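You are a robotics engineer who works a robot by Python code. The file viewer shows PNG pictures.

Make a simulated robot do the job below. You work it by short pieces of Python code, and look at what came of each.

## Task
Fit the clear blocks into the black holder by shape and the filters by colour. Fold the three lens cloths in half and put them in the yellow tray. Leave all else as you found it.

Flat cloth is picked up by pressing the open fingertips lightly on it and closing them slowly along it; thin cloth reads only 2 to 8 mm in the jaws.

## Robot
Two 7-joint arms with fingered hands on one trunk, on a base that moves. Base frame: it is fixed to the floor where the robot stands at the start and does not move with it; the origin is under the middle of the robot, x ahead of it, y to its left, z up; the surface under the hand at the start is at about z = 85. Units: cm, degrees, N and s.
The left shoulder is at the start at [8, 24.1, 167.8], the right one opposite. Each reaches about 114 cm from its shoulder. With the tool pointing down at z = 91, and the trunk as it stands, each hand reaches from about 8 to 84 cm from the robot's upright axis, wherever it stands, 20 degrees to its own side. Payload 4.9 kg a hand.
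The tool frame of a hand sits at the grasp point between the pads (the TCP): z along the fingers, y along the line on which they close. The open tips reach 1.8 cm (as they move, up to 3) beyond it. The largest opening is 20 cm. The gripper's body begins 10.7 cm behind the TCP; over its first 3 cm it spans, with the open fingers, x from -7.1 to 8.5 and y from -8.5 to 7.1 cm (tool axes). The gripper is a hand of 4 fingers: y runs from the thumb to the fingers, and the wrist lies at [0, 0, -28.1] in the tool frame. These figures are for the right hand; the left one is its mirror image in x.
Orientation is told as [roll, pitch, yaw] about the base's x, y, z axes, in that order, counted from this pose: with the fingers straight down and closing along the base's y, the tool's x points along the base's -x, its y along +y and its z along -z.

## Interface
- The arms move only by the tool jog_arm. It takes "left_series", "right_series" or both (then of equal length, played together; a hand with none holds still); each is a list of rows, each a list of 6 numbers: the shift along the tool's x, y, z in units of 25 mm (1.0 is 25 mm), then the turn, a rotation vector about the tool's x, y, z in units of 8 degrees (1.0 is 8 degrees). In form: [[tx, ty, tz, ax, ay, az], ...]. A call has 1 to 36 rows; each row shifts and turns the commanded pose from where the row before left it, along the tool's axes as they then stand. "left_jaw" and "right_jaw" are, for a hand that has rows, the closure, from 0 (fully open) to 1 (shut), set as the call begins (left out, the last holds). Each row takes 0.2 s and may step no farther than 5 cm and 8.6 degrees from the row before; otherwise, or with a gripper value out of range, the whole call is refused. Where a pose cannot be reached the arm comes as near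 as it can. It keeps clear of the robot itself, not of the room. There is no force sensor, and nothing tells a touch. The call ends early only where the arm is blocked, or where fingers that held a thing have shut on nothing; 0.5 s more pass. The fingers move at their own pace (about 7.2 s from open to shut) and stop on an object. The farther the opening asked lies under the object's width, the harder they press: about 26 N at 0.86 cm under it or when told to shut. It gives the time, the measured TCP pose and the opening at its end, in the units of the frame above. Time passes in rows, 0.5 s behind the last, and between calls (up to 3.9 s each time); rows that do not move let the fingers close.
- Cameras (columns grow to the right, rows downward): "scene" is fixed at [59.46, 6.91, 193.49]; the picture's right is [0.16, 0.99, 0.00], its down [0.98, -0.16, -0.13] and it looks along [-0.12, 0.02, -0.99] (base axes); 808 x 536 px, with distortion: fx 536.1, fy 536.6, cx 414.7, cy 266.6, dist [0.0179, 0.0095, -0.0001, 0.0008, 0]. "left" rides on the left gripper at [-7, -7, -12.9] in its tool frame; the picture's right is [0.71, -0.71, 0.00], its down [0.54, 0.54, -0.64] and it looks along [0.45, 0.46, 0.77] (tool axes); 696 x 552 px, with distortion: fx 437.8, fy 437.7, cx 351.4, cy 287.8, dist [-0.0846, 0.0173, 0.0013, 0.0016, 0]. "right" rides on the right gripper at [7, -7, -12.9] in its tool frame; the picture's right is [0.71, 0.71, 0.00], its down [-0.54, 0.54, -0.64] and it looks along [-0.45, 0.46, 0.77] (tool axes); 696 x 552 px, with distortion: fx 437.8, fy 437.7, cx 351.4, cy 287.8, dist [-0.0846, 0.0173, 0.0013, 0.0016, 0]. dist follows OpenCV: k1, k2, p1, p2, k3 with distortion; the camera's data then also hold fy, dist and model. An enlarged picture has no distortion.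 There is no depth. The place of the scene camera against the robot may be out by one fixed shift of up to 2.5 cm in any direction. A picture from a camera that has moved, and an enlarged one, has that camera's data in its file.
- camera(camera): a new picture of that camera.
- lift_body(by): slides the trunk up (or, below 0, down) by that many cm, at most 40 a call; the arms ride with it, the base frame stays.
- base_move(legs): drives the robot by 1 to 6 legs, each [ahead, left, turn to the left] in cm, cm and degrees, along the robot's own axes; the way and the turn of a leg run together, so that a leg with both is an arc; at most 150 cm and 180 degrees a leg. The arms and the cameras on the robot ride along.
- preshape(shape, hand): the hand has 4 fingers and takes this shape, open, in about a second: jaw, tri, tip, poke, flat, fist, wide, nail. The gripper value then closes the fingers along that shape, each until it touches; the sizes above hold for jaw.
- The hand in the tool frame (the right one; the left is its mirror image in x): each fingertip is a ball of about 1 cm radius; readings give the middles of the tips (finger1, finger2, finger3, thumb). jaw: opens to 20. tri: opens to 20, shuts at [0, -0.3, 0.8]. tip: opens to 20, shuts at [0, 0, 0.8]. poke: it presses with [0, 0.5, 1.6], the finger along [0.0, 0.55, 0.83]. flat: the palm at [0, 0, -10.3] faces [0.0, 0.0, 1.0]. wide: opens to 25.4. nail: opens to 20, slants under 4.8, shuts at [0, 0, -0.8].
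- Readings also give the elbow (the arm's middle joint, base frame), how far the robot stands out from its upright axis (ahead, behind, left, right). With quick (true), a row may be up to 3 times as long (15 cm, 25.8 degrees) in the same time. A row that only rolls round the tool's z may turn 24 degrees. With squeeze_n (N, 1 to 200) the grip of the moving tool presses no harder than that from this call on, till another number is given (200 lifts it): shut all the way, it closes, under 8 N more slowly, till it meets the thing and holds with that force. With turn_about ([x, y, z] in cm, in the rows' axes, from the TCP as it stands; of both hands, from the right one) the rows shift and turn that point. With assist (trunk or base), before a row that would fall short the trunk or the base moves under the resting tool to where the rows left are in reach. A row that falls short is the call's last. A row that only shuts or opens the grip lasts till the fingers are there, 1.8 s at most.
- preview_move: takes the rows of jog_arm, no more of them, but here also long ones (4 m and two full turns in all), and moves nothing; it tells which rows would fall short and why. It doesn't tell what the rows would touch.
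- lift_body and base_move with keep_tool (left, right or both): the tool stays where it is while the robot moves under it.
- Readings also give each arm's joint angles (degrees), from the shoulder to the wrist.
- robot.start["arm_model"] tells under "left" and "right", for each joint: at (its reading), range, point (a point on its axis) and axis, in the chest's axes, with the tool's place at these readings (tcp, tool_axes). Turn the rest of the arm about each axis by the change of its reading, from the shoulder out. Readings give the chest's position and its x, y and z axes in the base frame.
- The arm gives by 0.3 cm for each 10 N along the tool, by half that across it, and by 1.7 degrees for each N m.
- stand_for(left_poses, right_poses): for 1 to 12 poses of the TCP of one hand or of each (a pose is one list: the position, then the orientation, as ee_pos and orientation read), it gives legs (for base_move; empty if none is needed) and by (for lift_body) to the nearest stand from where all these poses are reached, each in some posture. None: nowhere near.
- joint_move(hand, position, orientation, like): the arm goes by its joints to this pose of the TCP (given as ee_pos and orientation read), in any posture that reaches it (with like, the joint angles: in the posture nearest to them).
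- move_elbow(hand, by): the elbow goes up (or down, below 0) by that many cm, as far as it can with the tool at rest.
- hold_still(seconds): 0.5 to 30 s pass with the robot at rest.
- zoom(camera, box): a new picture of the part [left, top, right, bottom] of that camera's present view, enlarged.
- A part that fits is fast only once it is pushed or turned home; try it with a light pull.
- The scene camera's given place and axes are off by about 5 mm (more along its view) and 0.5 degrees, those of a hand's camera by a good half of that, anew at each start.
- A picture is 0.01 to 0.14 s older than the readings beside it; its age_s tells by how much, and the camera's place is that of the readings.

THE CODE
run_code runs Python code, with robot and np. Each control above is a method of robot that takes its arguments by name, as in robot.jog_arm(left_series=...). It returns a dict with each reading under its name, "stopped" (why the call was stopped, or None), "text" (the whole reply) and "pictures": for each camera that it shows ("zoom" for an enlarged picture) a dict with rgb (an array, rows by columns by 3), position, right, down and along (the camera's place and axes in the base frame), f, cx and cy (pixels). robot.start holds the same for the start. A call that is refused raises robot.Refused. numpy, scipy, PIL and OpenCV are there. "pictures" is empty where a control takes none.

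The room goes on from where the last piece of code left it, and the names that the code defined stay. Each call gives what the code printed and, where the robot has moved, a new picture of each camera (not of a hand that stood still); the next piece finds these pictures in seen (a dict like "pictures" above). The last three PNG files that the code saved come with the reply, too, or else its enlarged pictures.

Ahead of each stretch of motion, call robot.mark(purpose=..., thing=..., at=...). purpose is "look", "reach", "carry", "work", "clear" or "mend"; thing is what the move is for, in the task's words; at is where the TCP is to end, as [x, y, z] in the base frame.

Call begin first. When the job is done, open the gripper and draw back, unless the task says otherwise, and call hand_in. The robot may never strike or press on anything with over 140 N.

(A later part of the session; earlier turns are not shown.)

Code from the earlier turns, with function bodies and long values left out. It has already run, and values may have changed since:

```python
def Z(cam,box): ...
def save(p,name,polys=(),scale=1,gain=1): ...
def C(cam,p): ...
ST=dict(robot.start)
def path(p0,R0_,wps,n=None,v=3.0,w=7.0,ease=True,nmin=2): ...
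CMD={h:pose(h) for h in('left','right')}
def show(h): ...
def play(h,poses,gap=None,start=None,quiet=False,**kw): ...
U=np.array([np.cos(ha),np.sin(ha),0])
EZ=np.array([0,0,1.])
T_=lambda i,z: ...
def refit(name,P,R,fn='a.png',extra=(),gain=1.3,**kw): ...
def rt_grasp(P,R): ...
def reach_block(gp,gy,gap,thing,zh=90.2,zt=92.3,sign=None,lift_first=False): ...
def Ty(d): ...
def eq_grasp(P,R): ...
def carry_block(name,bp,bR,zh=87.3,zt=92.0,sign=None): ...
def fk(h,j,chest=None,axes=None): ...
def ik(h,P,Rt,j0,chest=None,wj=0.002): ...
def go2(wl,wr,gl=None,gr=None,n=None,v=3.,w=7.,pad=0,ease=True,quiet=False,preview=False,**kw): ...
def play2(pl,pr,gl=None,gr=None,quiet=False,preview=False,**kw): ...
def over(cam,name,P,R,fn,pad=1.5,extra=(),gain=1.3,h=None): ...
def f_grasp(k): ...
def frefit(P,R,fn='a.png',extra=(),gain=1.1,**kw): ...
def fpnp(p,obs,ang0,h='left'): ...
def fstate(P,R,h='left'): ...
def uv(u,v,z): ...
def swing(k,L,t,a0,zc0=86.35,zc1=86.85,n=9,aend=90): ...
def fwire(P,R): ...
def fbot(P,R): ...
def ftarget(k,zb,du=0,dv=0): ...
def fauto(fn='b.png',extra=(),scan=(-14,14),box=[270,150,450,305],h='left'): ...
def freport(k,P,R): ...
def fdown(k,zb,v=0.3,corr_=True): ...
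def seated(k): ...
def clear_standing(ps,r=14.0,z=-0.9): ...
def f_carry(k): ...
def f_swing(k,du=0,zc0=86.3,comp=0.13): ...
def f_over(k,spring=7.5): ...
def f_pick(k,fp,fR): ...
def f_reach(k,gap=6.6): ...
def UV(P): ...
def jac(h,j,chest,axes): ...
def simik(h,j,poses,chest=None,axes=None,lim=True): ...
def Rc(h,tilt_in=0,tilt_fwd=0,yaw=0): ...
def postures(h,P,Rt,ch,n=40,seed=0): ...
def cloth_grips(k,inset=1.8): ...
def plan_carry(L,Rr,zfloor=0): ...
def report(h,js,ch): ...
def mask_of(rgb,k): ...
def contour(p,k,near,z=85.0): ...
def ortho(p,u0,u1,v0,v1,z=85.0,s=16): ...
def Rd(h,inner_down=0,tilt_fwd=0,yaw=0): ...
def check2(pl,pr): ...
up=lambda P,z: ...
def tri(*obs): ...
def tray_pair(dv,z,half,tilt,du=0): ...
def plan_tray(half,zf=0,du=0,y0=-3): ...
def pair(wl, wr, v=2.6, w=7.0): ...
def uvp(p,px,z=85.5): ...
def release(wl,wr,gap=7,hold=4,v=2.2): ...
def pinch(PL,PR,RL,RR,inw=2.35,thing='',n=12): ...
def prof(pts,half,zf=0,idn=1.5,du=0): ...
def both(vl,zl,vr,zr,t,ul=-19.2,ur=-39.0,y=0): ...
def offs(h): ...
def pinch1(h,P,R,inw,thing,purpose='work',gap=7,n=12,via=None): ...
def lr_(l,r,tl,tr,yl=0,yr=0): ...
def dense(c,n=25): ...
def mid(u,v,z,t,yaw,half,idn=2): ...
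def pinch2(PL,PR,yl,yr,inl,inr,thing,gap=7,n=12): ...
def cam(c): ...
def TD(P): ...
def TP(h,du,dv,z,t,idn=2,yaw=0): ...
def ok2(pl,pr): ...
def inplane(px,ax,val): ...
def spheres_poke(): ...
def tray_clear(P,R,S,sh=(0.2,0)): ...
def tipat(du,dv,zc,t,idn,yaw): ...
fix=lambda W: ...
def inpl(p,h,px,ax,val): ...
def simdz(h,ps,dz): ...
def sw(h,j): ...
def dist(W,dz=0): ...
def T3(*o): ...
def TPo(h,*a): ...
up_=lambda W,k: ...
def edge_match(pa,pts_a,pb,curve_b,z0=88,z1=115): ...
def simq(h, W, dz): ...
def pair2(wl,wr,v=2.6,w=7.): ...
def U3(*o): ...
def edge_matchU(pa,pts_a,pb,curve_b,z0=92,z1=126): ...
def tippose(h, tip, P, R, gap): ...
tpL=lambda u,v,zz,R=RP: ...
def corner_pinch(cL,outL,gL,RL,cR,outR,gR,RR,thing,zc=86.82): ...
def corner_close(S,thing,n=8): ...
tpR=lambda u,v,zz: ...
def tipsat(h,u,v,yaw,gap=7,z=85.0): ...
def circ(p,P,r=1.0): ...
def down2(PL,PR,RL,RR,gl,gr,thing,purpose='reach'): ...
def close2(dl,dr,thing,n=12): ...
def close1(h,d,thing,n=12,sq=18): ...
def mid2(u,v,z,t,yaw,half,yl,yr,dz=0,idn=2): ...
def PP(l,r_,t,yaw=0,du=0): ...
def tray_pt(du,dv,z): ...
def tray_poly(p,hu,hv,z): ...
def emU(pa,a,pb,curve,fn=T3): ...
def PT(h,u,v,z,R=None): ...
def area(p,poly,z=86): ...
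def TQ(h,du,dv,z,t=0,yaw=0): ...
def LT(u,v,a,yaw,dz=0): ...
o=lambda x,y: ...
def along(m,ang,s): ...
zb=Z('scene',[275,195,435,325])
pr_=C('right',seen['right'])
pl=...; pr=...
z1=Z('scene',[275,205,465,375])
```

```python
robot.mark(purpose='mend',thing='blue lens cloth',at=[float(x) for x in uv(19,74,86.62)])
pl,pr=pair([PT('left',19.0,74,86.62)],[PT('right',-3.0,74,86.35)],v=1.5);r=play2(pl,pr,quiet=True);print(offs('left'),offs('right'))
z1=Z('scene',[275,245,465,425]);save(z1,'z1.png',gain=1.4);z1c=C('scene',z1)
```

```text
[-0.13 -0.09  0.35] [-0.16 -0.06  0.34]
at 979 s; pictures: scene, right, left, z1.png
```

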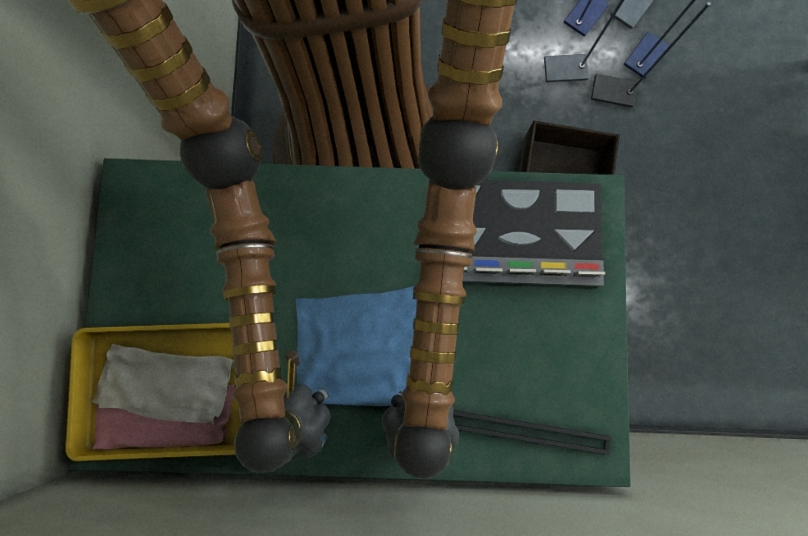

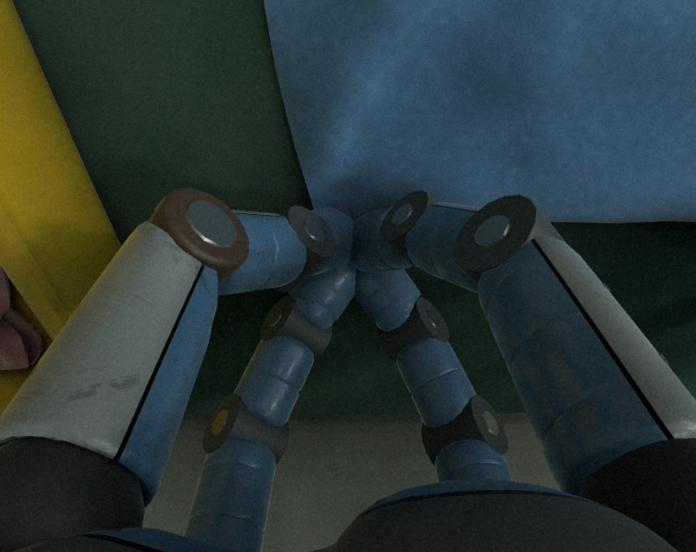

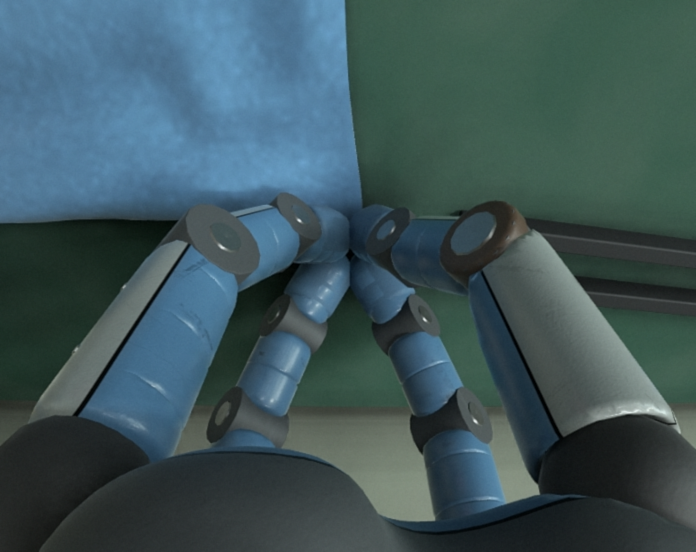

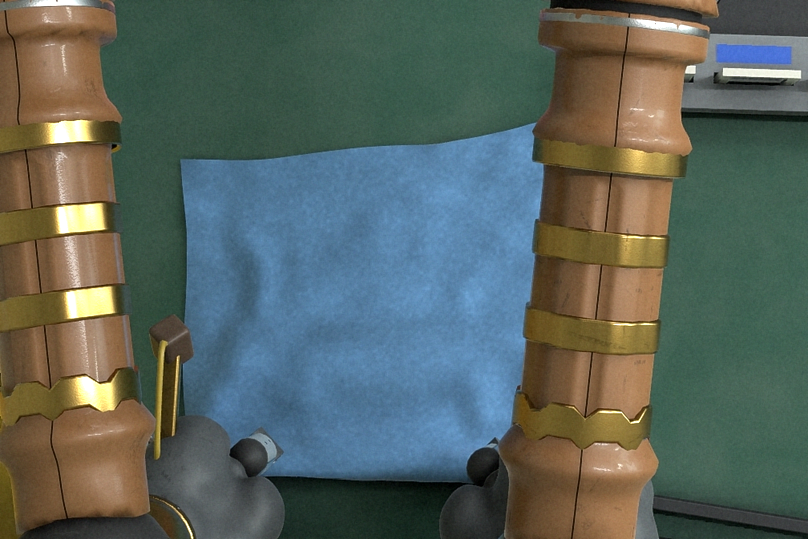

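```python
wl=[PT('left',18.9,73.9,88.8),PT('left',18.8,68,91.3,Rd('left',1,0,3)),PT('left',18.6,61.5,90.3,Rd('left',2,0,5))]
wr=[PT('right',-2.9,73.9,88.6),PT('right',-3.6,69,91.3,Rd('right',1,0,3)),PT('right',-4.5,63.6,90.6,Rd('right',2,0,5))]
pl,pr=pair(wl,wr,v=1.5)
robot.mark(purpose='reach',thing='blue lens cloth',at=[float(x) for x in wl[-1][0]])
k=3
play2(pl[:k],pr[:k],quiet=True);r=play2(pl[k:],pr[k:],gl=7,gr=7,quiet=True)
z1=Z('scene',[275,265,465,435]);save(z1,'z1.png',gain=1.4);z1c=C('scene',z1)
```

```text
at 983 s; pictures: scene, right, left, z1.png
```

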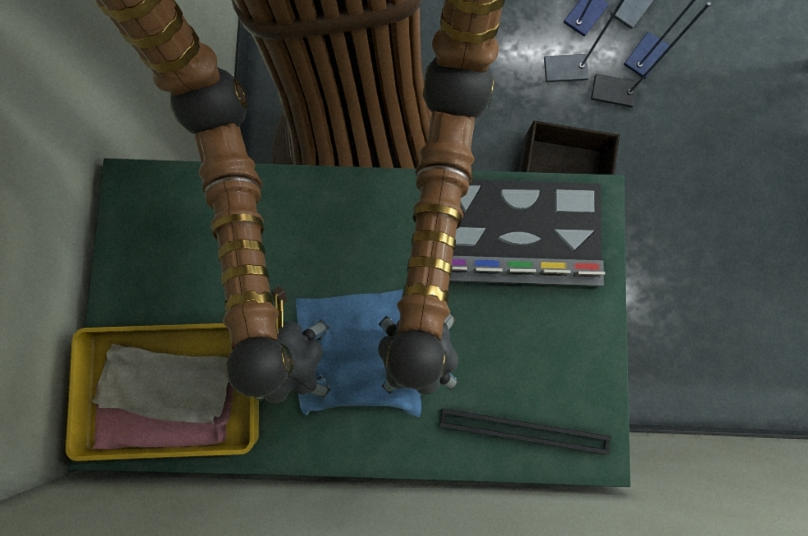

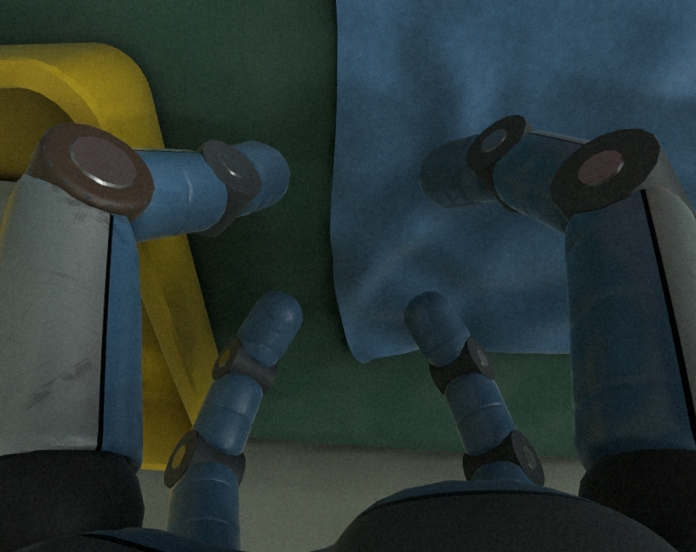

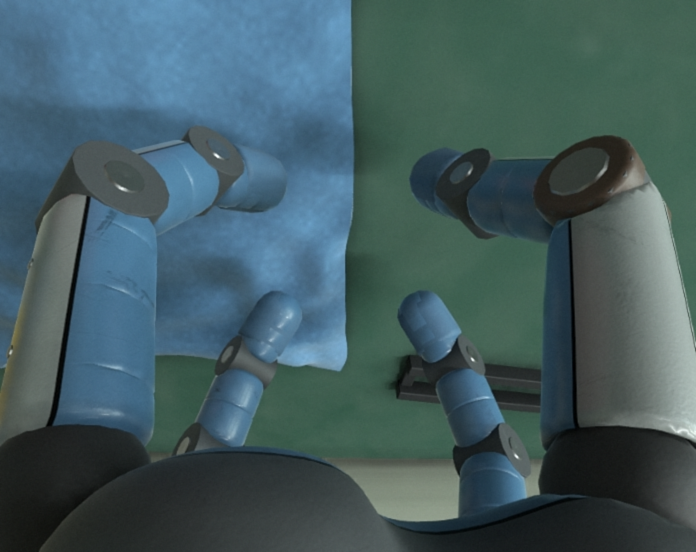

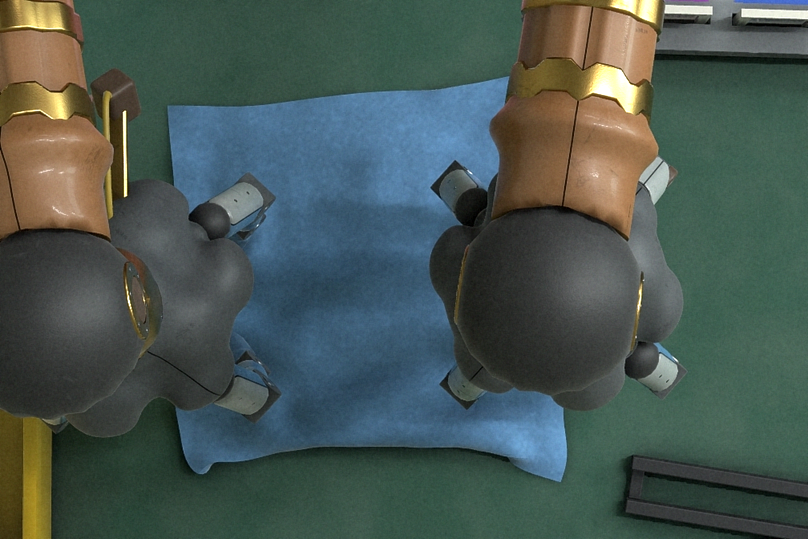

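```python
pl_=C('left',seen['left']);pr_=C('right',seen['right'])
print([uvp(z1c,px,85.0) for px in [(168,106),(172,170),(440,90),(505,78),(200,473),(560,481),(370,447)]])
print('R',[uvp(pr_,px,85.0) for px in [(337,0),(336,130),(331,230),(338,305),(352,355)]])
print('L',[uvp(pl_,px,85.0) for px in [(351,0),(353,100),(353,200),(346,290),(345,365)]])
print(offs('left'),offs('right'))
```

```text
[array([-6.69, 51.8 ]), array([-6.19, 55.83]), array([10.52, 50.22]), array([14.62, 49.32]), array([-3.33, 74.37]), array([18.9 , 74.14]), array([ 7.09, 72.47])]
R [array([-6.18, 55.68]), array([-5.9 , 60.51]), array([-5.83, 65.54]), array([-5.16, 70.51]), array([-4.01, 74.67])]
L [array([17.93, 53.05]), array([18.33, 56.72]), array([18.74, 61.41]), array([18.83, 67.07]), array([19.25, 73.48])]
[-0.03 -0.16  0.22] [-0.01 -0.09 -0.04]
at 983 s; pictures: none, as the robot has not moved
```

```python
ol=offs('left');orr=offs('right')
L0=(uv(18.75,61.55,86.86)-ol,Rd('left',2,-0.5,6));R0_=(uv(-5.5,64.75,87.08)-orr,Rd('right',6,0,5))
L1=(uv(19.55,53.9,86.9)-ol,Rd('left',2,-0.6,2));R1=(uv(-4.65,55.3,86.88)-orr,Rd('right',2,-0.3,1))
robot.mark(purpose='reach',thing='blue lens cloth',at=[float(x) for x in L0[0]])
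pl,pr=pair([(L0[0]+1.5*EZ,L0[1]),L0],[(R0_[0]+1.5*EZ+.2*U,R0_[1]),R0_],v=1.1);r=play2(pl,pr,quiet=True);print(offs('left'),offs('right'))
robot.mark(purpose='work',thing='blue lens cloth',at=[float(x) for x in L1[0]])
pl,pr=pair([L1],[R1],v=1.0);r=play2(pl,pr);print(offs('left'),offs('right'))
z1=Z('scene',[275,225,465,405]);save(z1,'z1.png',gain=1.4);z1c=C('scene',z1)
```

```text
[ 0.02 -0.19  0.4 ] [ 0.07 -0.04  0.15]
left t 987.4 pos [56.72, 9.08, 87.05] ori [-1.5, 0.8, -143.8] gap 6.93 | cmd [56.63  9.3  86.68] [  -1.84    0.99 -143.79] 
  j [-19.2, 7.2, 1.1, 91.8, -1.8, -99.5, -36.0] elbow [17.1, 21.1, 113.0] tips [[-4.44, 0.08, 0.75], [0.02, 4.41, 0.78], [4.44, -0.02, 0.82], [-0.04, -4.49, 0.79]] stopped None
right t 987.4 pos [53.68, -14.85, 87.1] ori [-1.0, -1.3, -55.2] gap 7.08 | cmd [ 53.47 -14.8   86.92] [ -1.63  -1.2  -54.74] 
  j [-32.4, 1.3, 20.5, 98.8, -2.1, -100.3, -23.1] elbow [12.9, -22.6, 112.2] tips [[4.49, -0.02, 0.8], [-0.02, 4.53, 0.8], [-4.44, 0.01, 0.74], [-0.06, -4.48, 0.81]] stopped None
[ 0.09 -0.22  0.37] [ 0.21 -0.05  0.18]
at 987 s; pictures: scene, right, left, z1.png
```

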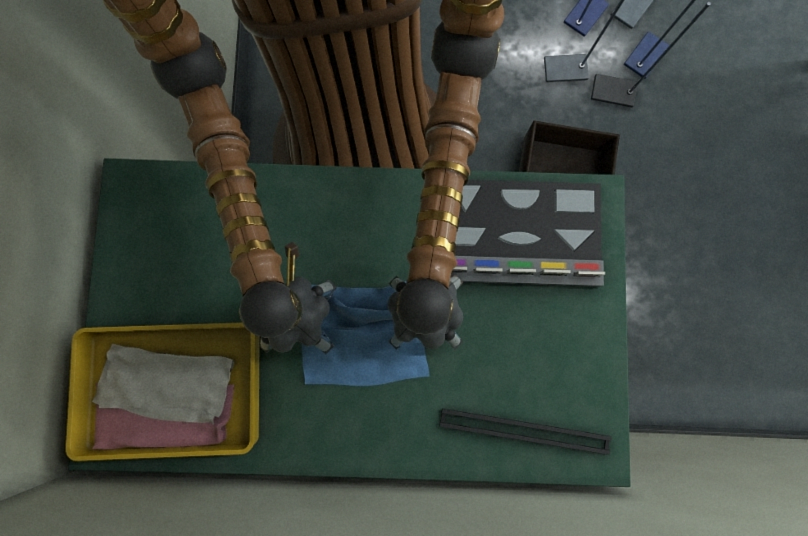

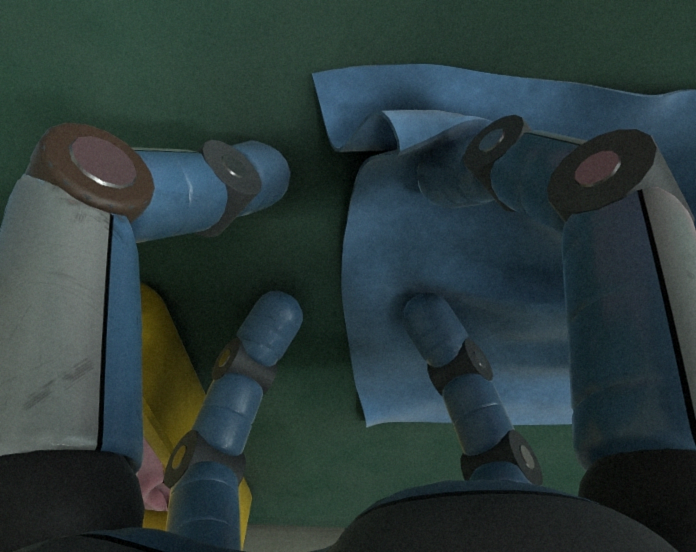

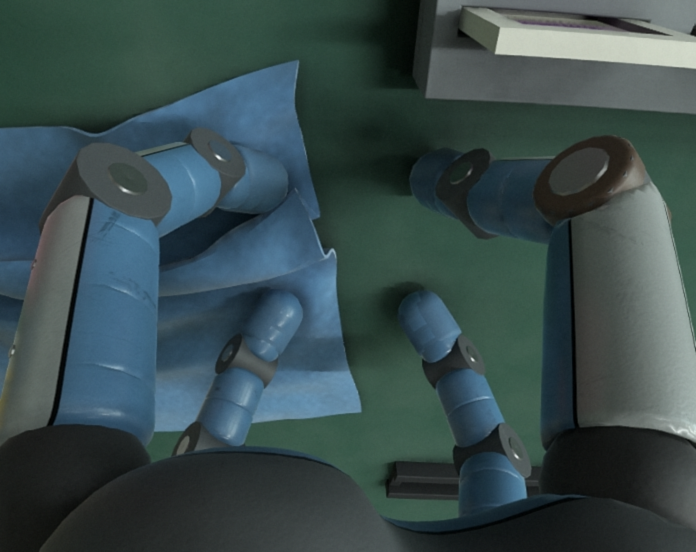

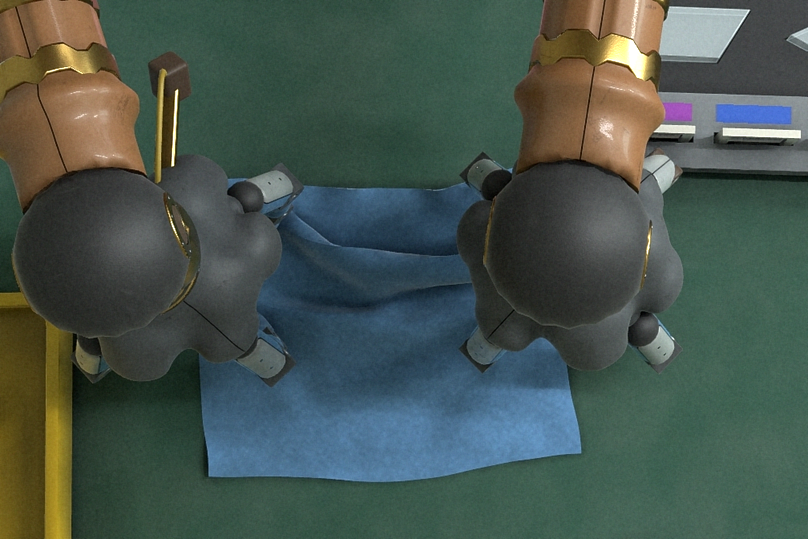

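```python
pl_=C('left',seen['left']);pr_=C('right',seen['right'])
print('R',[uvp(pr_,px,85.1) for px in [(313,73),(333,151),(400,64)]],uvp(pr_,(385,112),87),'L',[uvp(pl_,px,85.1) for px in [(299,61),(318,218),(200,90)]])
print('far',[uvp(z1c,px,85.0) for px in [(209,476),(581,452)]])
cr_=uvp(pr_,(313,73),85.1);cl_=uvp(pl_,(299,61),85.1)
Lp=(cl_[0]-1.5,cl_[1]+1.6);Rp=(cr_[0]+1.7,cr_[1]+1.2)
robot.mark(purpose='mend',thing='blue lens cloth',at=[float(x) for x in uv(Lp[0],Lp[1],86.62)])
up=lambda h,z:(CMD[h][0]+z*EZ,CMD[h][1])
pl,pr=pair([up('left',2.2)],[up('right',2.2)],v=1.2);play2(pl,pr,quiet=True)
pl=path(*CMD['left'],[PT('left',Lp[0],Lp[1],89.6)],n=11);pr=path(*CMD['right'],[PT('right',Rp[0],Rp[1],89.6)],n=11)
r=play2(pl,pr,gl=0.5,gr=0.5)
```

```text
R [array([-6.16, 49.17]), array([-5.56, 51.77]), array([-3.44, 48.86])] [-3.92 49.75] L [array([17.7 , 47.02]), array([18.26, 52.87]), array([14.36, 47.96])]
far [array([-3.82, 68.59]), array([20.61, 66.25])]
left t 991.2 pos [50.79, 6.74, 89.8] ori [-0.1, -0.2, -145.9] gap 0.44 | cmd [50.79  6.84 89.6 ] [   0.      0.   -145.76] 
  j [-21.3, 1.1, -1.0, 102.7, 0.1, -103.8, -33.6] elbow [12.6, 22.29, 112.2] tips [[-1.32, -0.01, 0.94], [0.05, 1.35, 1.0], [1.25, -0.07, 0.99], [-0.03, -1.32, 0.93]] stopped None
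right t 991.2 pos [48.7, -13.9, 89.53] ori [0.1, 0.1, -56.0] gap 0.44 | cmd [ 48.65 -13.79  89.6 ] [  0.     0.   -55.76] 
  j [-33.4, -4.9, 18.1, 108.4, 1.7, -103.6, -18.1] elbow [8.8, -25.0, 111.9] tips [[1.28, 0.1, 0.88], [0.04, 1.34, 0.84], [-1.27, 0.04, 0.78], [-0.01, -1.35, 0.9]] stopped None
at 991 s; pictures: scene, right, left
```

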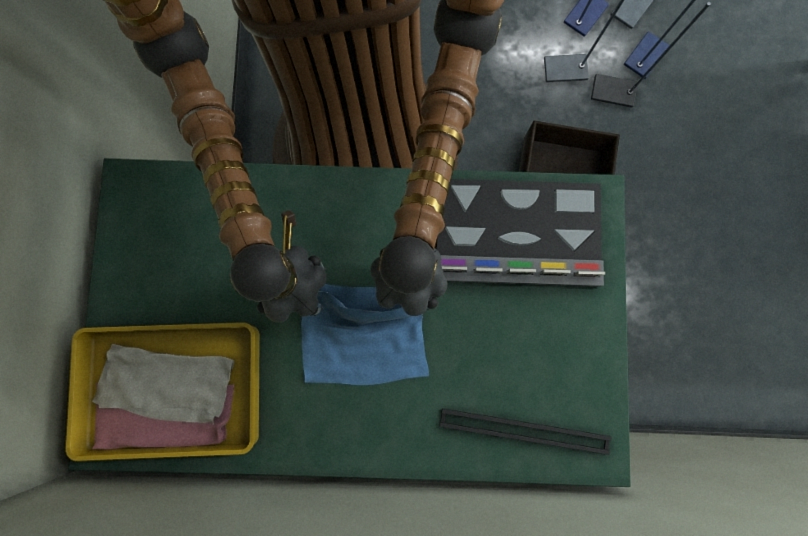

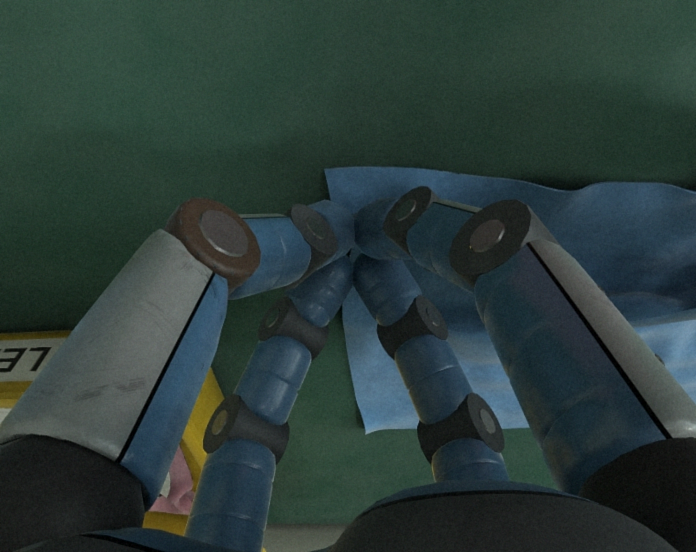

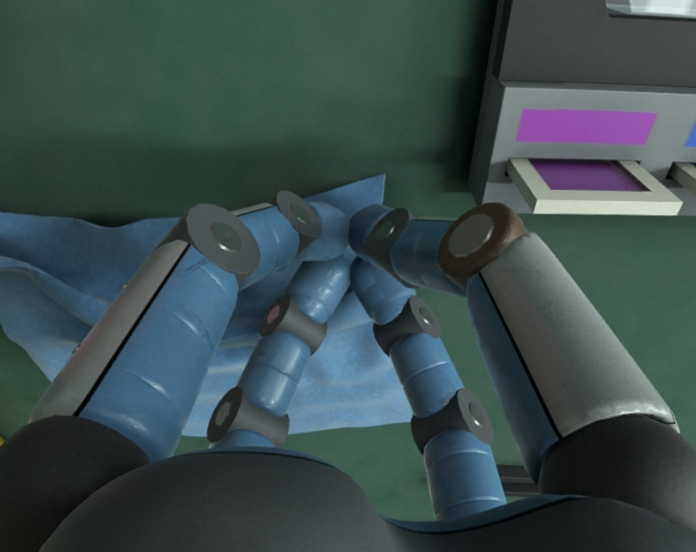

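```python
pl,pr=pair([PT('left',Lp[0],Lp[1],86.7)],[PT('right',Rp[0],Rp[1],86.78)],v=1.1);play2(pl,pr,quiet=True);print(offs('left'),offs('right'))
pl,pr=pair([PT('left',Lp[0]-0.3,Lp[1]-7.4,86.7)],[PT('right',Rp[0]-1.0,Rp[1]-7.5,86.78)],v=1.1);play2(pl,pr,quiet=True);print(offs('left'),offs('right'))
z0=Z('scene',[275,225,465,405]);save(z0,'z0.png',gain=1.4);z0c=C('scene',z0)
wl=[PT('left',Lp[0]-0.3,Lp[1]-7.4,88.8),PT('left',16.3,48,92,Rd('left',1,0,3)),PT('left',18.9,53.1,90.6,Rd('left',2,0,5))]
wr=[PT('right',Rp[0]-1.0,Rp[1]-7.5,88.8),PT('right',-5.2,50,92,Rd('right',1,0,3)),PT('right',-5.2,55.2,90.6,Rd('right',2,0,5))]
pl,pr=pair(wl,wr,v=1.5)
robot.mark(purpose='reach',thing='blue lens cloth',at=[float(x) for x in wl[-1][0]])
k=4
play2(pl[:k],pr[:k],quiet=True);r=play2(pl[k:],pr[k:],gl=7,gr=7,quiet=True)
z1=Z('scene',[275,225,465,405]);save(z1,'z1.png',gain=1.4);z1c=C('scene',z1)
```

```text
[-0.06 -0.13  0.36] [0.06 0.04 0.28]
[-0.01 -0.18  0.34] [0.22 0.09 0.28]
at 999 s; pictures: scene, right, left, z0.png, z1.png
```

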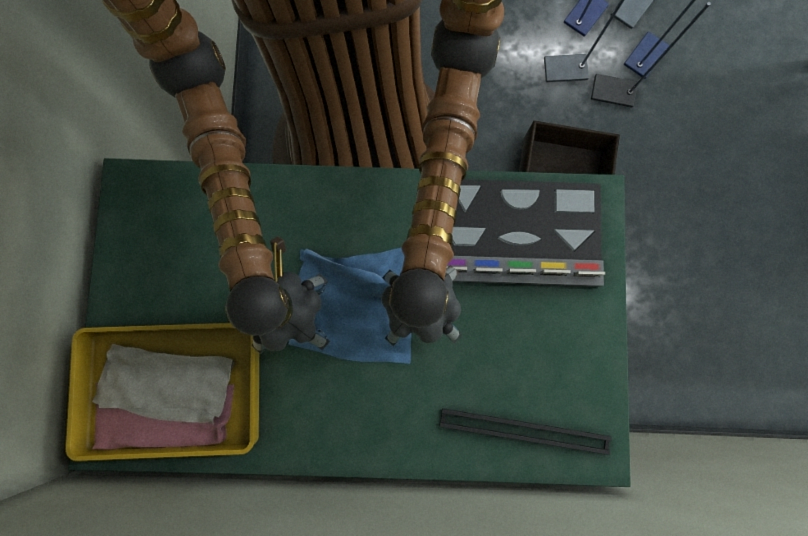

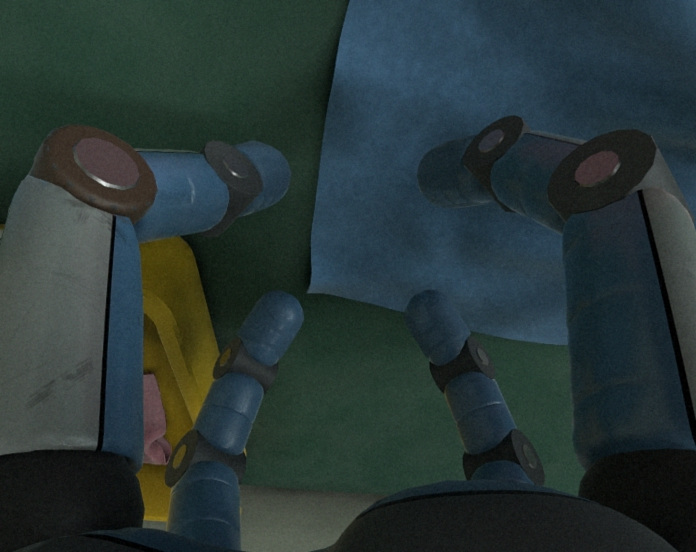

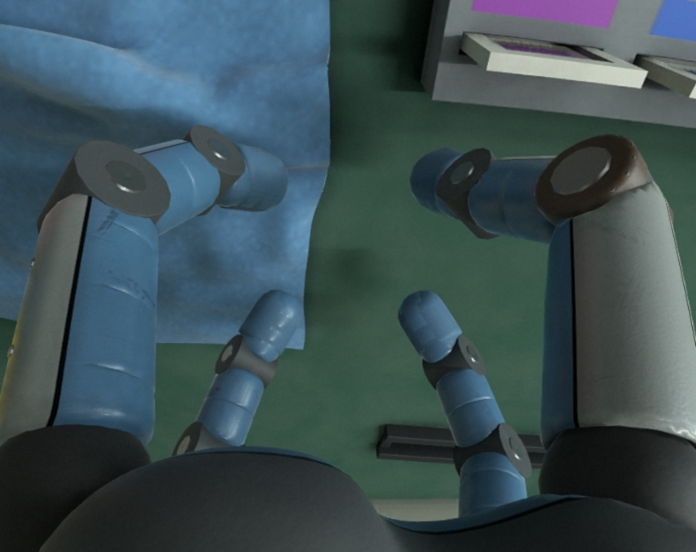

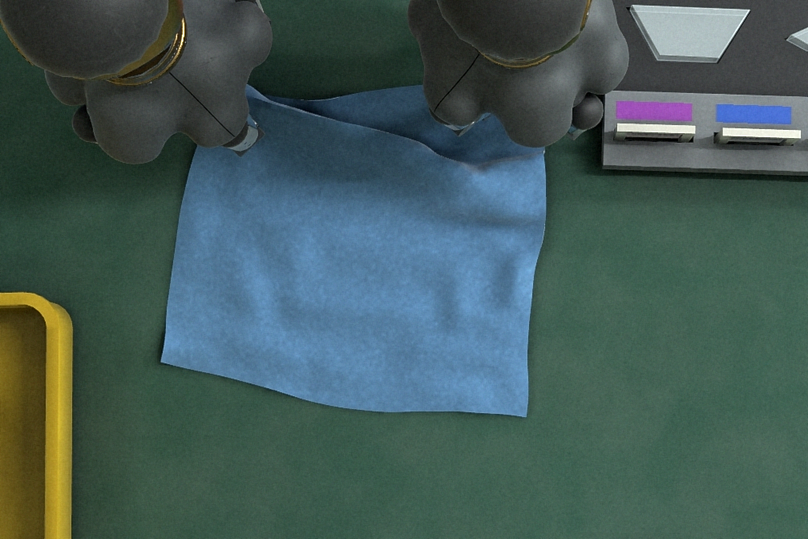

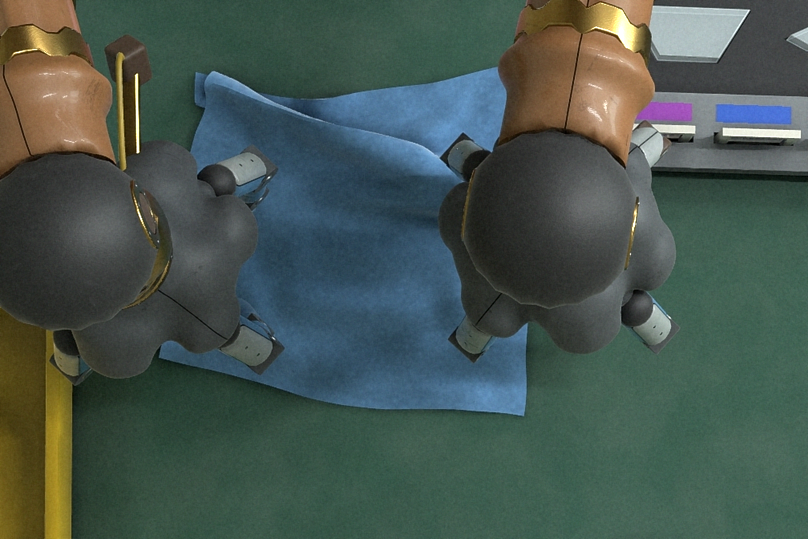

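```python
cr_=uvp(z1c,(160,358),85.0);cl_=uvp(z1c,(524,415),85.0);print(cr_,cl_)
Lp=(cl_[0]-1.4,cl_[1]-1.5);Rp=(cr_[0]+1.7,cr_[1]-1.2)
robot.mark(purpose='mend',thing='blue lens cloth',at=[float(x) for x in uv(Lp[0],Lp[1],86.62)])
pl=path(*CMD['left'],[PT('left',Lp[0],Lp[1],89.3)],n=12);pr=path(*CMD['right'],[PT('right',Rp[0],Rp[1],89.3)],n=12)
r=play2(pl,pr,gl=0.5,gr=0.5,quiet=True);print(ST['left_fingertips'],ST['right_fingertips'])
zl_=np.mean([t[2] for t in ST['left_fingertips']])-.82;zr_=np.mean([t[2] for t in ST['right_fingertips']])-.82
pl,pr=pair([PT('left',Lp[0],Lp[1],86.62+zl_)],[PT('right',Rp[0],Rp[1],86.75+zr_)],v=1.1);play2(pl,pr,quiet=True);print(offs('left'),offs('right'))
d=np.hypot(Lp[0]-Rp[0],Lp[1]-Rp[1]);print(d)
robot.mark(purpose='mend',thing='blue lens cloth',at=[float(x) for x in uv(18.6,73,86.62)])
pl,pr=pair([PT('left',17.3,67.3,86.62+zl_),PT('left',18.7,73,86.62+zl_)],[PT('right',17.3-d+.05,66,86.75+zr_),PT('right',18.7-d,73,86.75+zr_)],v=1.3);r=play2(pl,pr,quiet=True);print(offs('left'),offs('right'))
z1=Z('scene',[275,245,465,425]);save(z1,'z1.png',gain=1.4);z1c=C('scene',z1)
```

```text
[-7.53 61.02] [16.77 63.97]
[[-1.18, 0.04, 0.77], [-0.02, 1.16, 0.69], [1.18, -0.03, 0.77], [0.05, -1.26, 0.78]] [[1.3, -0.08, 0.92], [0.01, 1.35, 0.77], [-1.35, 0.04, 0.78], [0.02, -1.28, 0.79]]
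[-0.08 -0.14  0.3 ] [ 0.01 -0.02  0.3 ]
21.364983032991155
[-0.14 -0.16  0.35] [-0.2  -0.06  0.27]
at 1006 s; pictures: scene, right, left, z1.png
```

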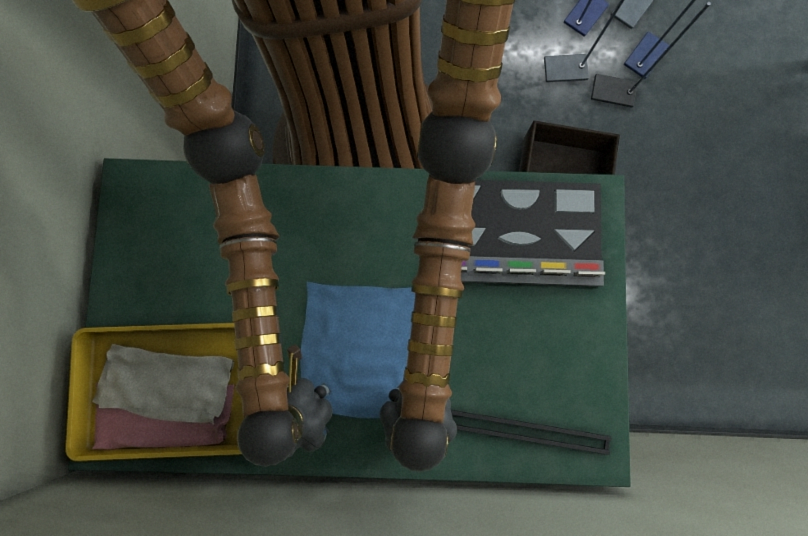

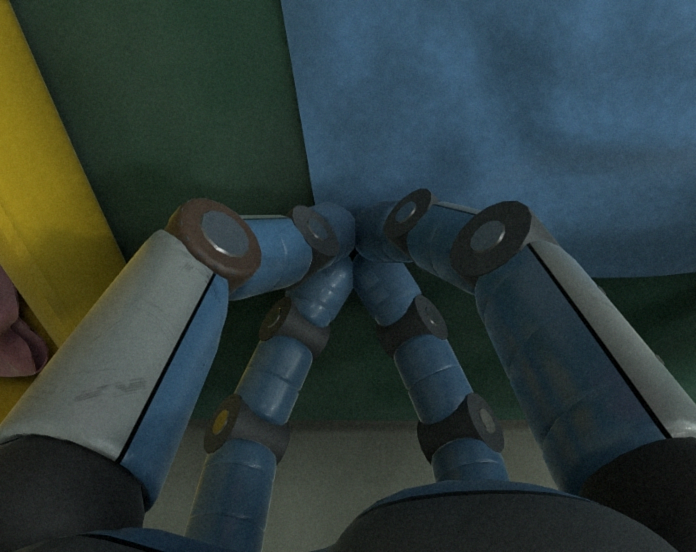

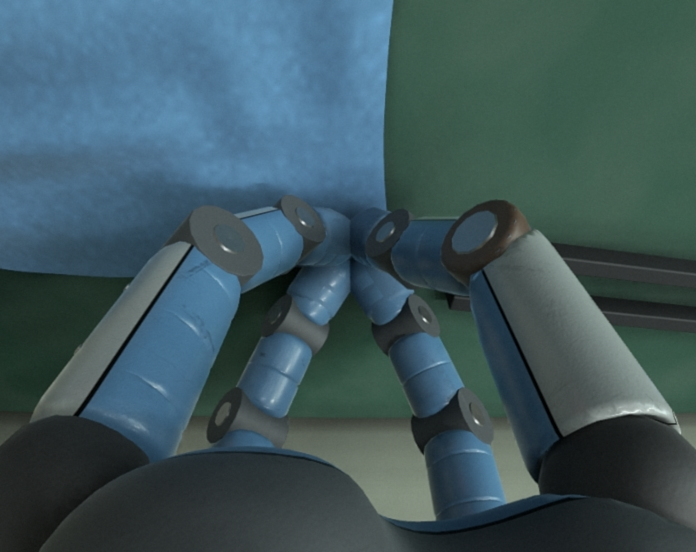

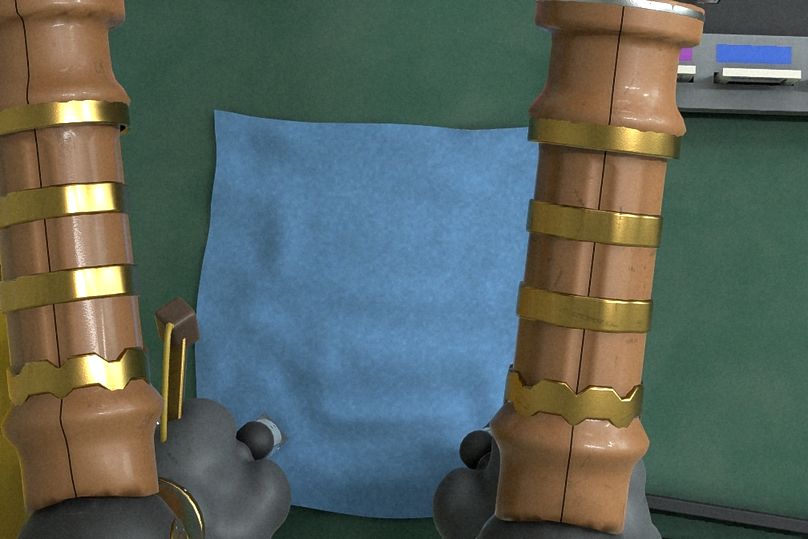

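```python
Lq=UV(CMD['left'][0]);Rq=UV(CMD['right'][0])
wl=[PT('left',Lq[0],Lq[1],88.8),PT('left',19.5,68,91.3,Rd('left',1,0,0)),PT('left',20.1,61.6,90.3,Rd('left',2,0,0))]
wr=[PT('right',Rq[0],Rq[1],88.8),PT('right',-3.5,68,91.3,Rd('right',1,0,0)),PT('right',-4.5,61.3,90.3,Rd('right',2,0,0))]
pl,pr=pair(wl,wr,v=1.5)
robot.mark(purpose='reach',thing='blue lens cloth',at=[float(x) for x in wl[-1][0]])
k=3
play2(pl[:k],pr[:k],quiet=True);r=play2(pl[k:],pr[k:],gl=7,gr=7,quiet=True)
z1=Z('scene',[275,265,465,435]);save(z1,'z1.png',gain=1.4);z1c=C('scene',z1)
```

```text
at 1010 s; pictures: scene, right, left, z1.png
```

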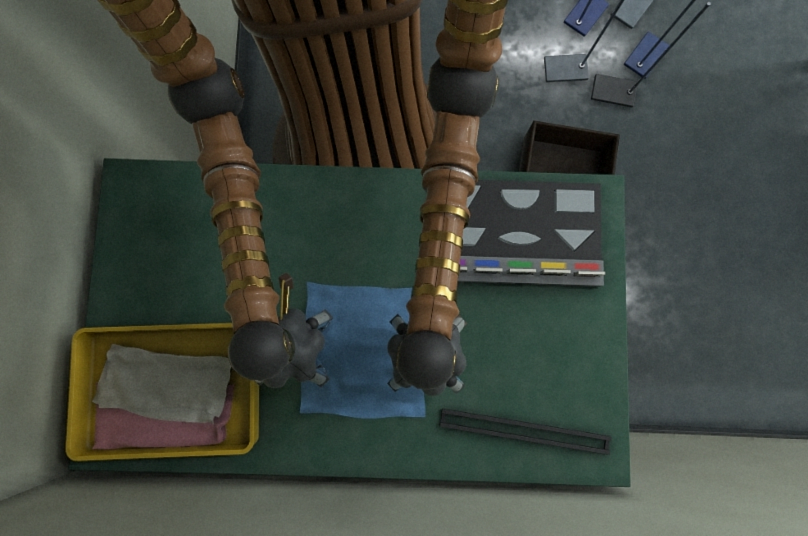

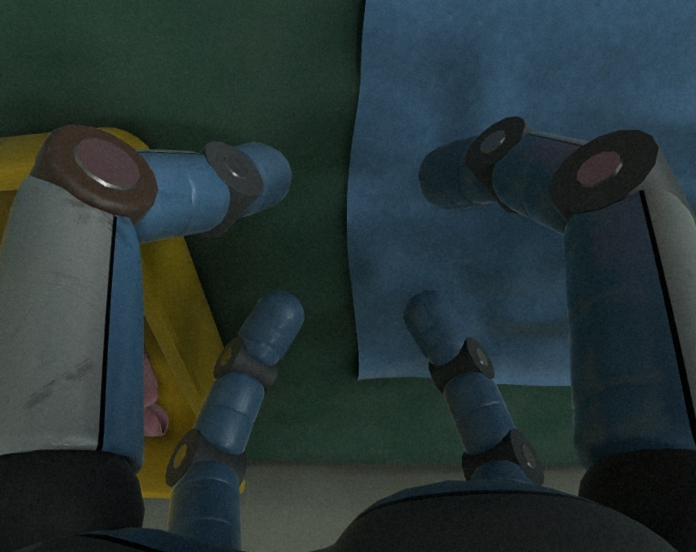

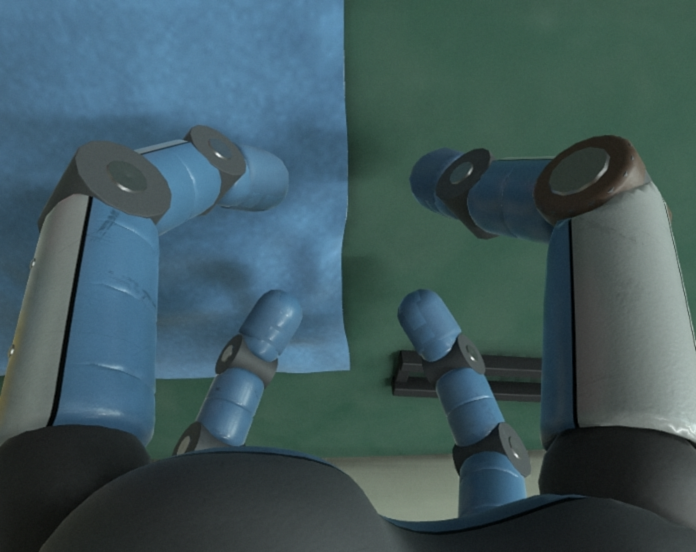

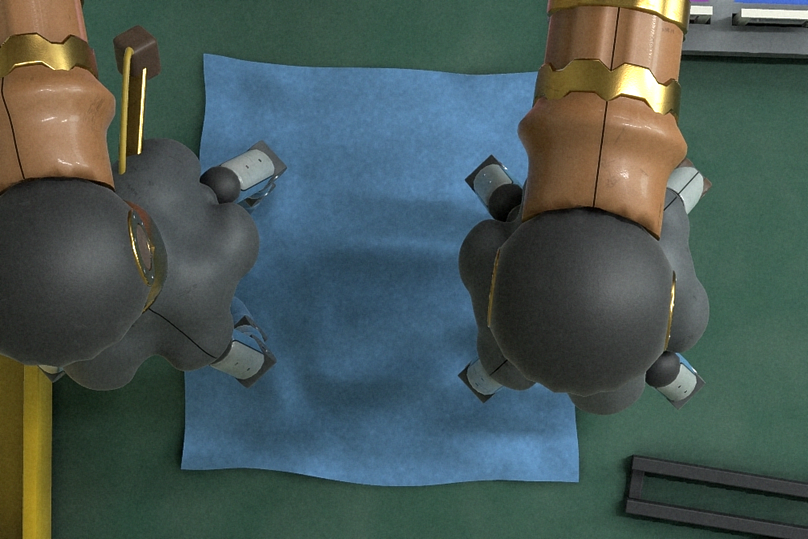

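```python
pl_=C('left',seen['left']);pr_=C('right',seen['right'])
print([uvp(z1c,px,85.0) for px in [(204,54),(181,469),(579,482),(535,72),(480,74)]])
print('R',[uvp(pr_,px,85.0) for px in [(366,0),(355,130),(346,215),(352,300)]],'L',[uvp(pl_,px,85.0) for px in [(344,0),(346,100),(347,200),(342,290)]])
PL=uv(19.9,61.4,86.87)-offs('left');RL=Rd('left',2,-0.6,0)
robot.mark(purpose='reach',thing='blue lens cloth',at=[float(x) for x in PL])
r=play('left',path(*CMD['left'],[(PL+1.5*EZ,RL),(PL,RL)],v=1.1))
r=close1('left',-U*2.3,'blue lens cloth',n=12)
W=(CMD['left'][0]+3.0*EZ-0.5*U,CMD['left'][1])
robot.mark(purpose='carry',thing='blue lens cloth',at=[float(x) for x in W[0]])
r=play('left',path(*CMD['left'],[W],v=1.2))
zl=Z('left',[240,100,460,300]);save(zl,'zl.png',gain=1.4)
z1=Z('scene',[275,265,465,435]);save(z1,'z1.png',gain=1.4);z1c=C('scene',z1)
```

```text
[array([-4.6 , 48.42]), array([-4.52, 74.17]), array([20.07, 74.16]), array([16.51, 48.88]), array([13.02, 49.12])]
R [array([-4.44, 53.15]), array([-4.79, 57.9 ]), array([-5.18, 61.99]), array([-4.88, 67.35])] L [array([19.86, 53.16]), array([19.92, 56.84]), array([19.95, 61.54]), array([19.65, 67.17])]
left t 1011.6 pos [64.06, 8.03, 87.05] ori [-1.6, 0.7, -145.7] gap 6.95 | cmd [64.05  8.26 86.71] [  -1.84    0.99 -145.79] 
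  j [-17.2, 16.8, 0.4, 79.1, -1.7, -96.5, -39.1] elbow [24.1, 19.2, 115.2] tips [[-4.56, 0.02, 0.83], [-0.04, 4.39, 0.79], [4.36, 0.0, 0.82], [-0.06, -4.48, 0.8]] stopped None
left t 1015.1 pos [63.59, 5.76, 87.36] ori [-1.9, 0.7, -145.7] gap 0.0 | cmd [63.62  6.   87.11] [  -1.84    0.99 -145.79] 
  j [-19.0, 17.3, -0.4, 78.8, -1.6, -97.1, -36.5] elbow [24.3, 18.5, 115.4] tips [[-0.84, 0.3, 0.6], [0.02, 1.55, 0.37], [0.82, 0.27, 1.15], [-0.03, -0.6, 0.98]] stopped None
left t 1016.5 pos [63.48, 5.23, 90.35] ori [-1.9, 0.7, -145.6] gap 0.0 | cmd [63.52  5.51 90.11] [  -1.84    0.99 -145.79] 
  j [-19.3, 17.6, -0.7, 82.6, -1.5, -101.1, -36.1] elbow [24.4, 18.4, 115.4] tips [[-0.84, 0.3, 0.6], [0.02, 1.55, 0.37], [0.82, 0.27, 1.15], [-0.03, -0.6, 0.98]] stopped None
at 1017 s; pictures: scene, left, zl.png, z1.png
```

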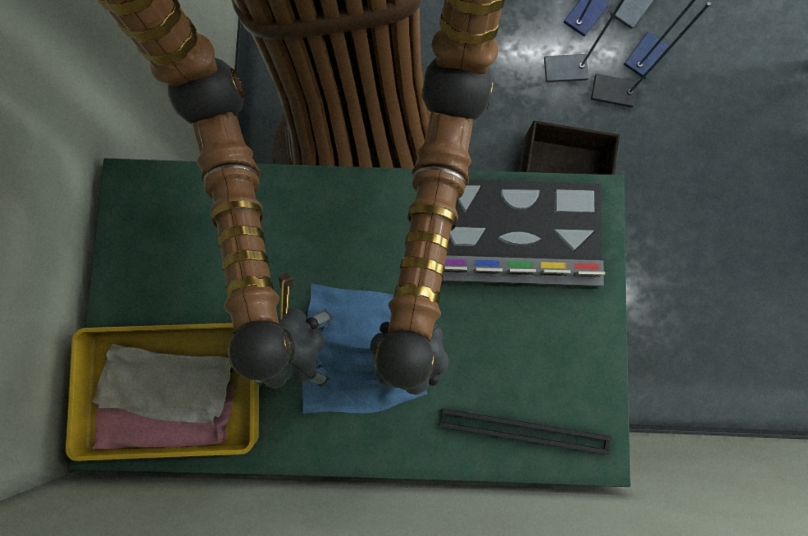

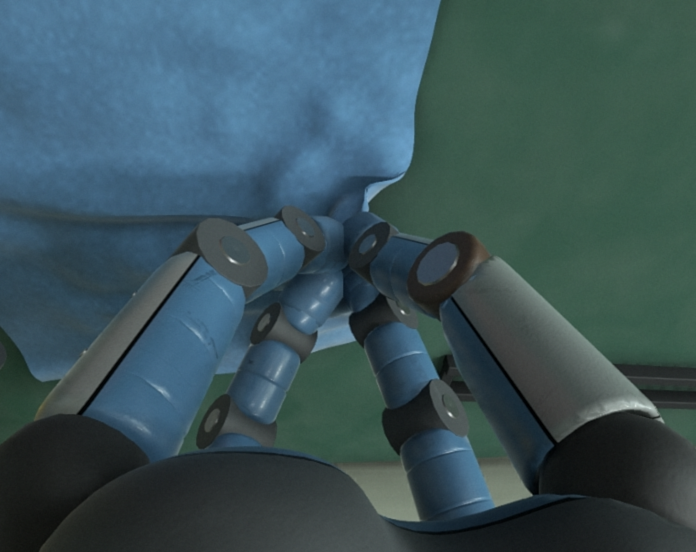

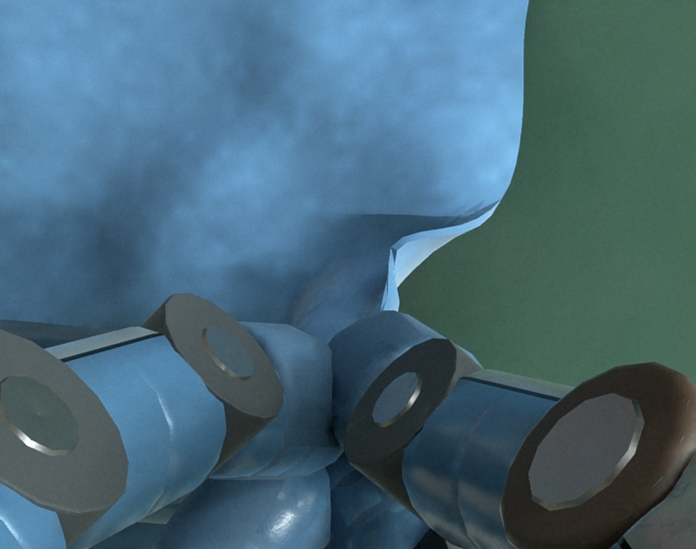

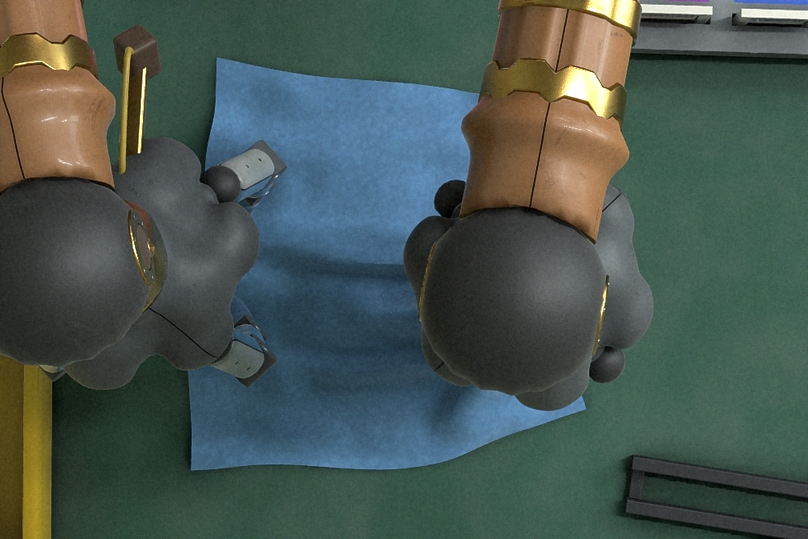

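```python
print([uvp(z1c,px,85.0) for px in [(217,58),(191,470),(585,409),(478,94)]])
pr_=cam('right');print([uvp(pr_,px,85.0) for px in [(355,215)]])
PR=uv(-4.6,61.6,86.86)-offs('right');RR=Rd('right',2,-0.4,0);Lw=(CMD['left'][0]-0.5*U-1.3*EZ,CMD['left'][1])
robot.mark(purpose='reach',thing='blue lens cloth',at=[float(x) for x in PR])
pl=path(*CMD['left'],[Lw],n=6);pr=path(*CMD['right'],[(PR+1.5*EZ,RR),(PR,RR)],n=6)
r=play2(pl,pr)
r=close1('right',U*2.6,'blue lens cloth',n=12)
W=(CMD['right'][0]+2.5*EZ+0.4*U,CMD['right'][1])
robot.mark(purpose='carry',thing='blue lens cloth',at=[float(x) for x in W[0]])
r=play('right',path(*CMD['right'],[W],v=1.2))
zr=Z('right',[240,100,460,300]);save(zr,'zr.png',gain=2)
z1=Z('scene',[275,265,465,435]);save(z1,'z1.png',gain=1.4);z1c=C('scene',z1)
```

```text
[array([-3.76, 48.64]), array([-3.9 , 74.21]), array([20.31, 69.74]), array([12.94, 50.4 ])]
[array([-4.76, 61.96])]
left t 1018.2 pos [63.37, 4.8, 89.03] ori [-1.9, 0.6, -145.6] gap 0.0 | cmd [63.43  5.02 88.81] [  -1.84    0.99 -145.79] 
  j [-19.6, 17.6, -0.9, 80.7, -1.4, -99.3, -35.5] elbow [24.4, 18.3, 115.4] tips [[-0.84, 0.3, 0.6], [0.02, 1.55, 0.37], [0.82, 0.27, 1.15], [-0.03, -0.6, 0.98]] stopped None
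right t 1018.2 pos [59.72, -16.01, 87.01] ori [-1.1, -0.9, -55.7] gap 6.93 | cmd [ 59.77 -16.    86.86] [ -1.7   -1.13 -55.74] 
  j [-29.1, 9.2, 22.7, 90.0, -4.9, -98.8, -28.2] elbow [18.4, -20.1, 113.3] tips [[4.44, 0.01, 0.87], [0.05, 4.41, 0.78], [-4.37, 0.03, 0.83], [0.06, -4.47, 0.8]] stopped None
right t 1021.7 pos [60.16, -13.53, 87.32] ori [-1.4, -1.2, -55.7] gap 0.07 | cmd [ 60.25 -13.45  87.26] [ -1.7   -1.13 -55.74] 
  j [-30.4, 10.5, 21.4, 88.8, -5.6, -99.2, -25.7] elbow [19.1, -19.3, 113.5] tips [[1.11, 0.06, 0.79], [-0.05, 1.22, 0.86], [-1.37, 0.14, 0.92], [-0.05, -0.76, 0.83]] stopped None
right t 1023.1 pos [60.24, -13.09, 89.81] ori [-1.4, -1.2, -55.7] gap 0.07 | cmd [ 60.33 -13.05  89.76] [ -1.7   -1.13 -55.74] 
  j [-30.5, 10.9, 21.0, 91.7, -5.8, -102.5, -25.5] elbow [19.4, -19.0, 113.6] tips [[1.11, 0.06, 0.79], [-0.05, 1.22, 0.86], [-1.37, 0.14, 0.92], [0.0, -0.8, 0.88]] stopped None
at 1024 s; pictures: scene, right, left, zr.png, z1.png
```

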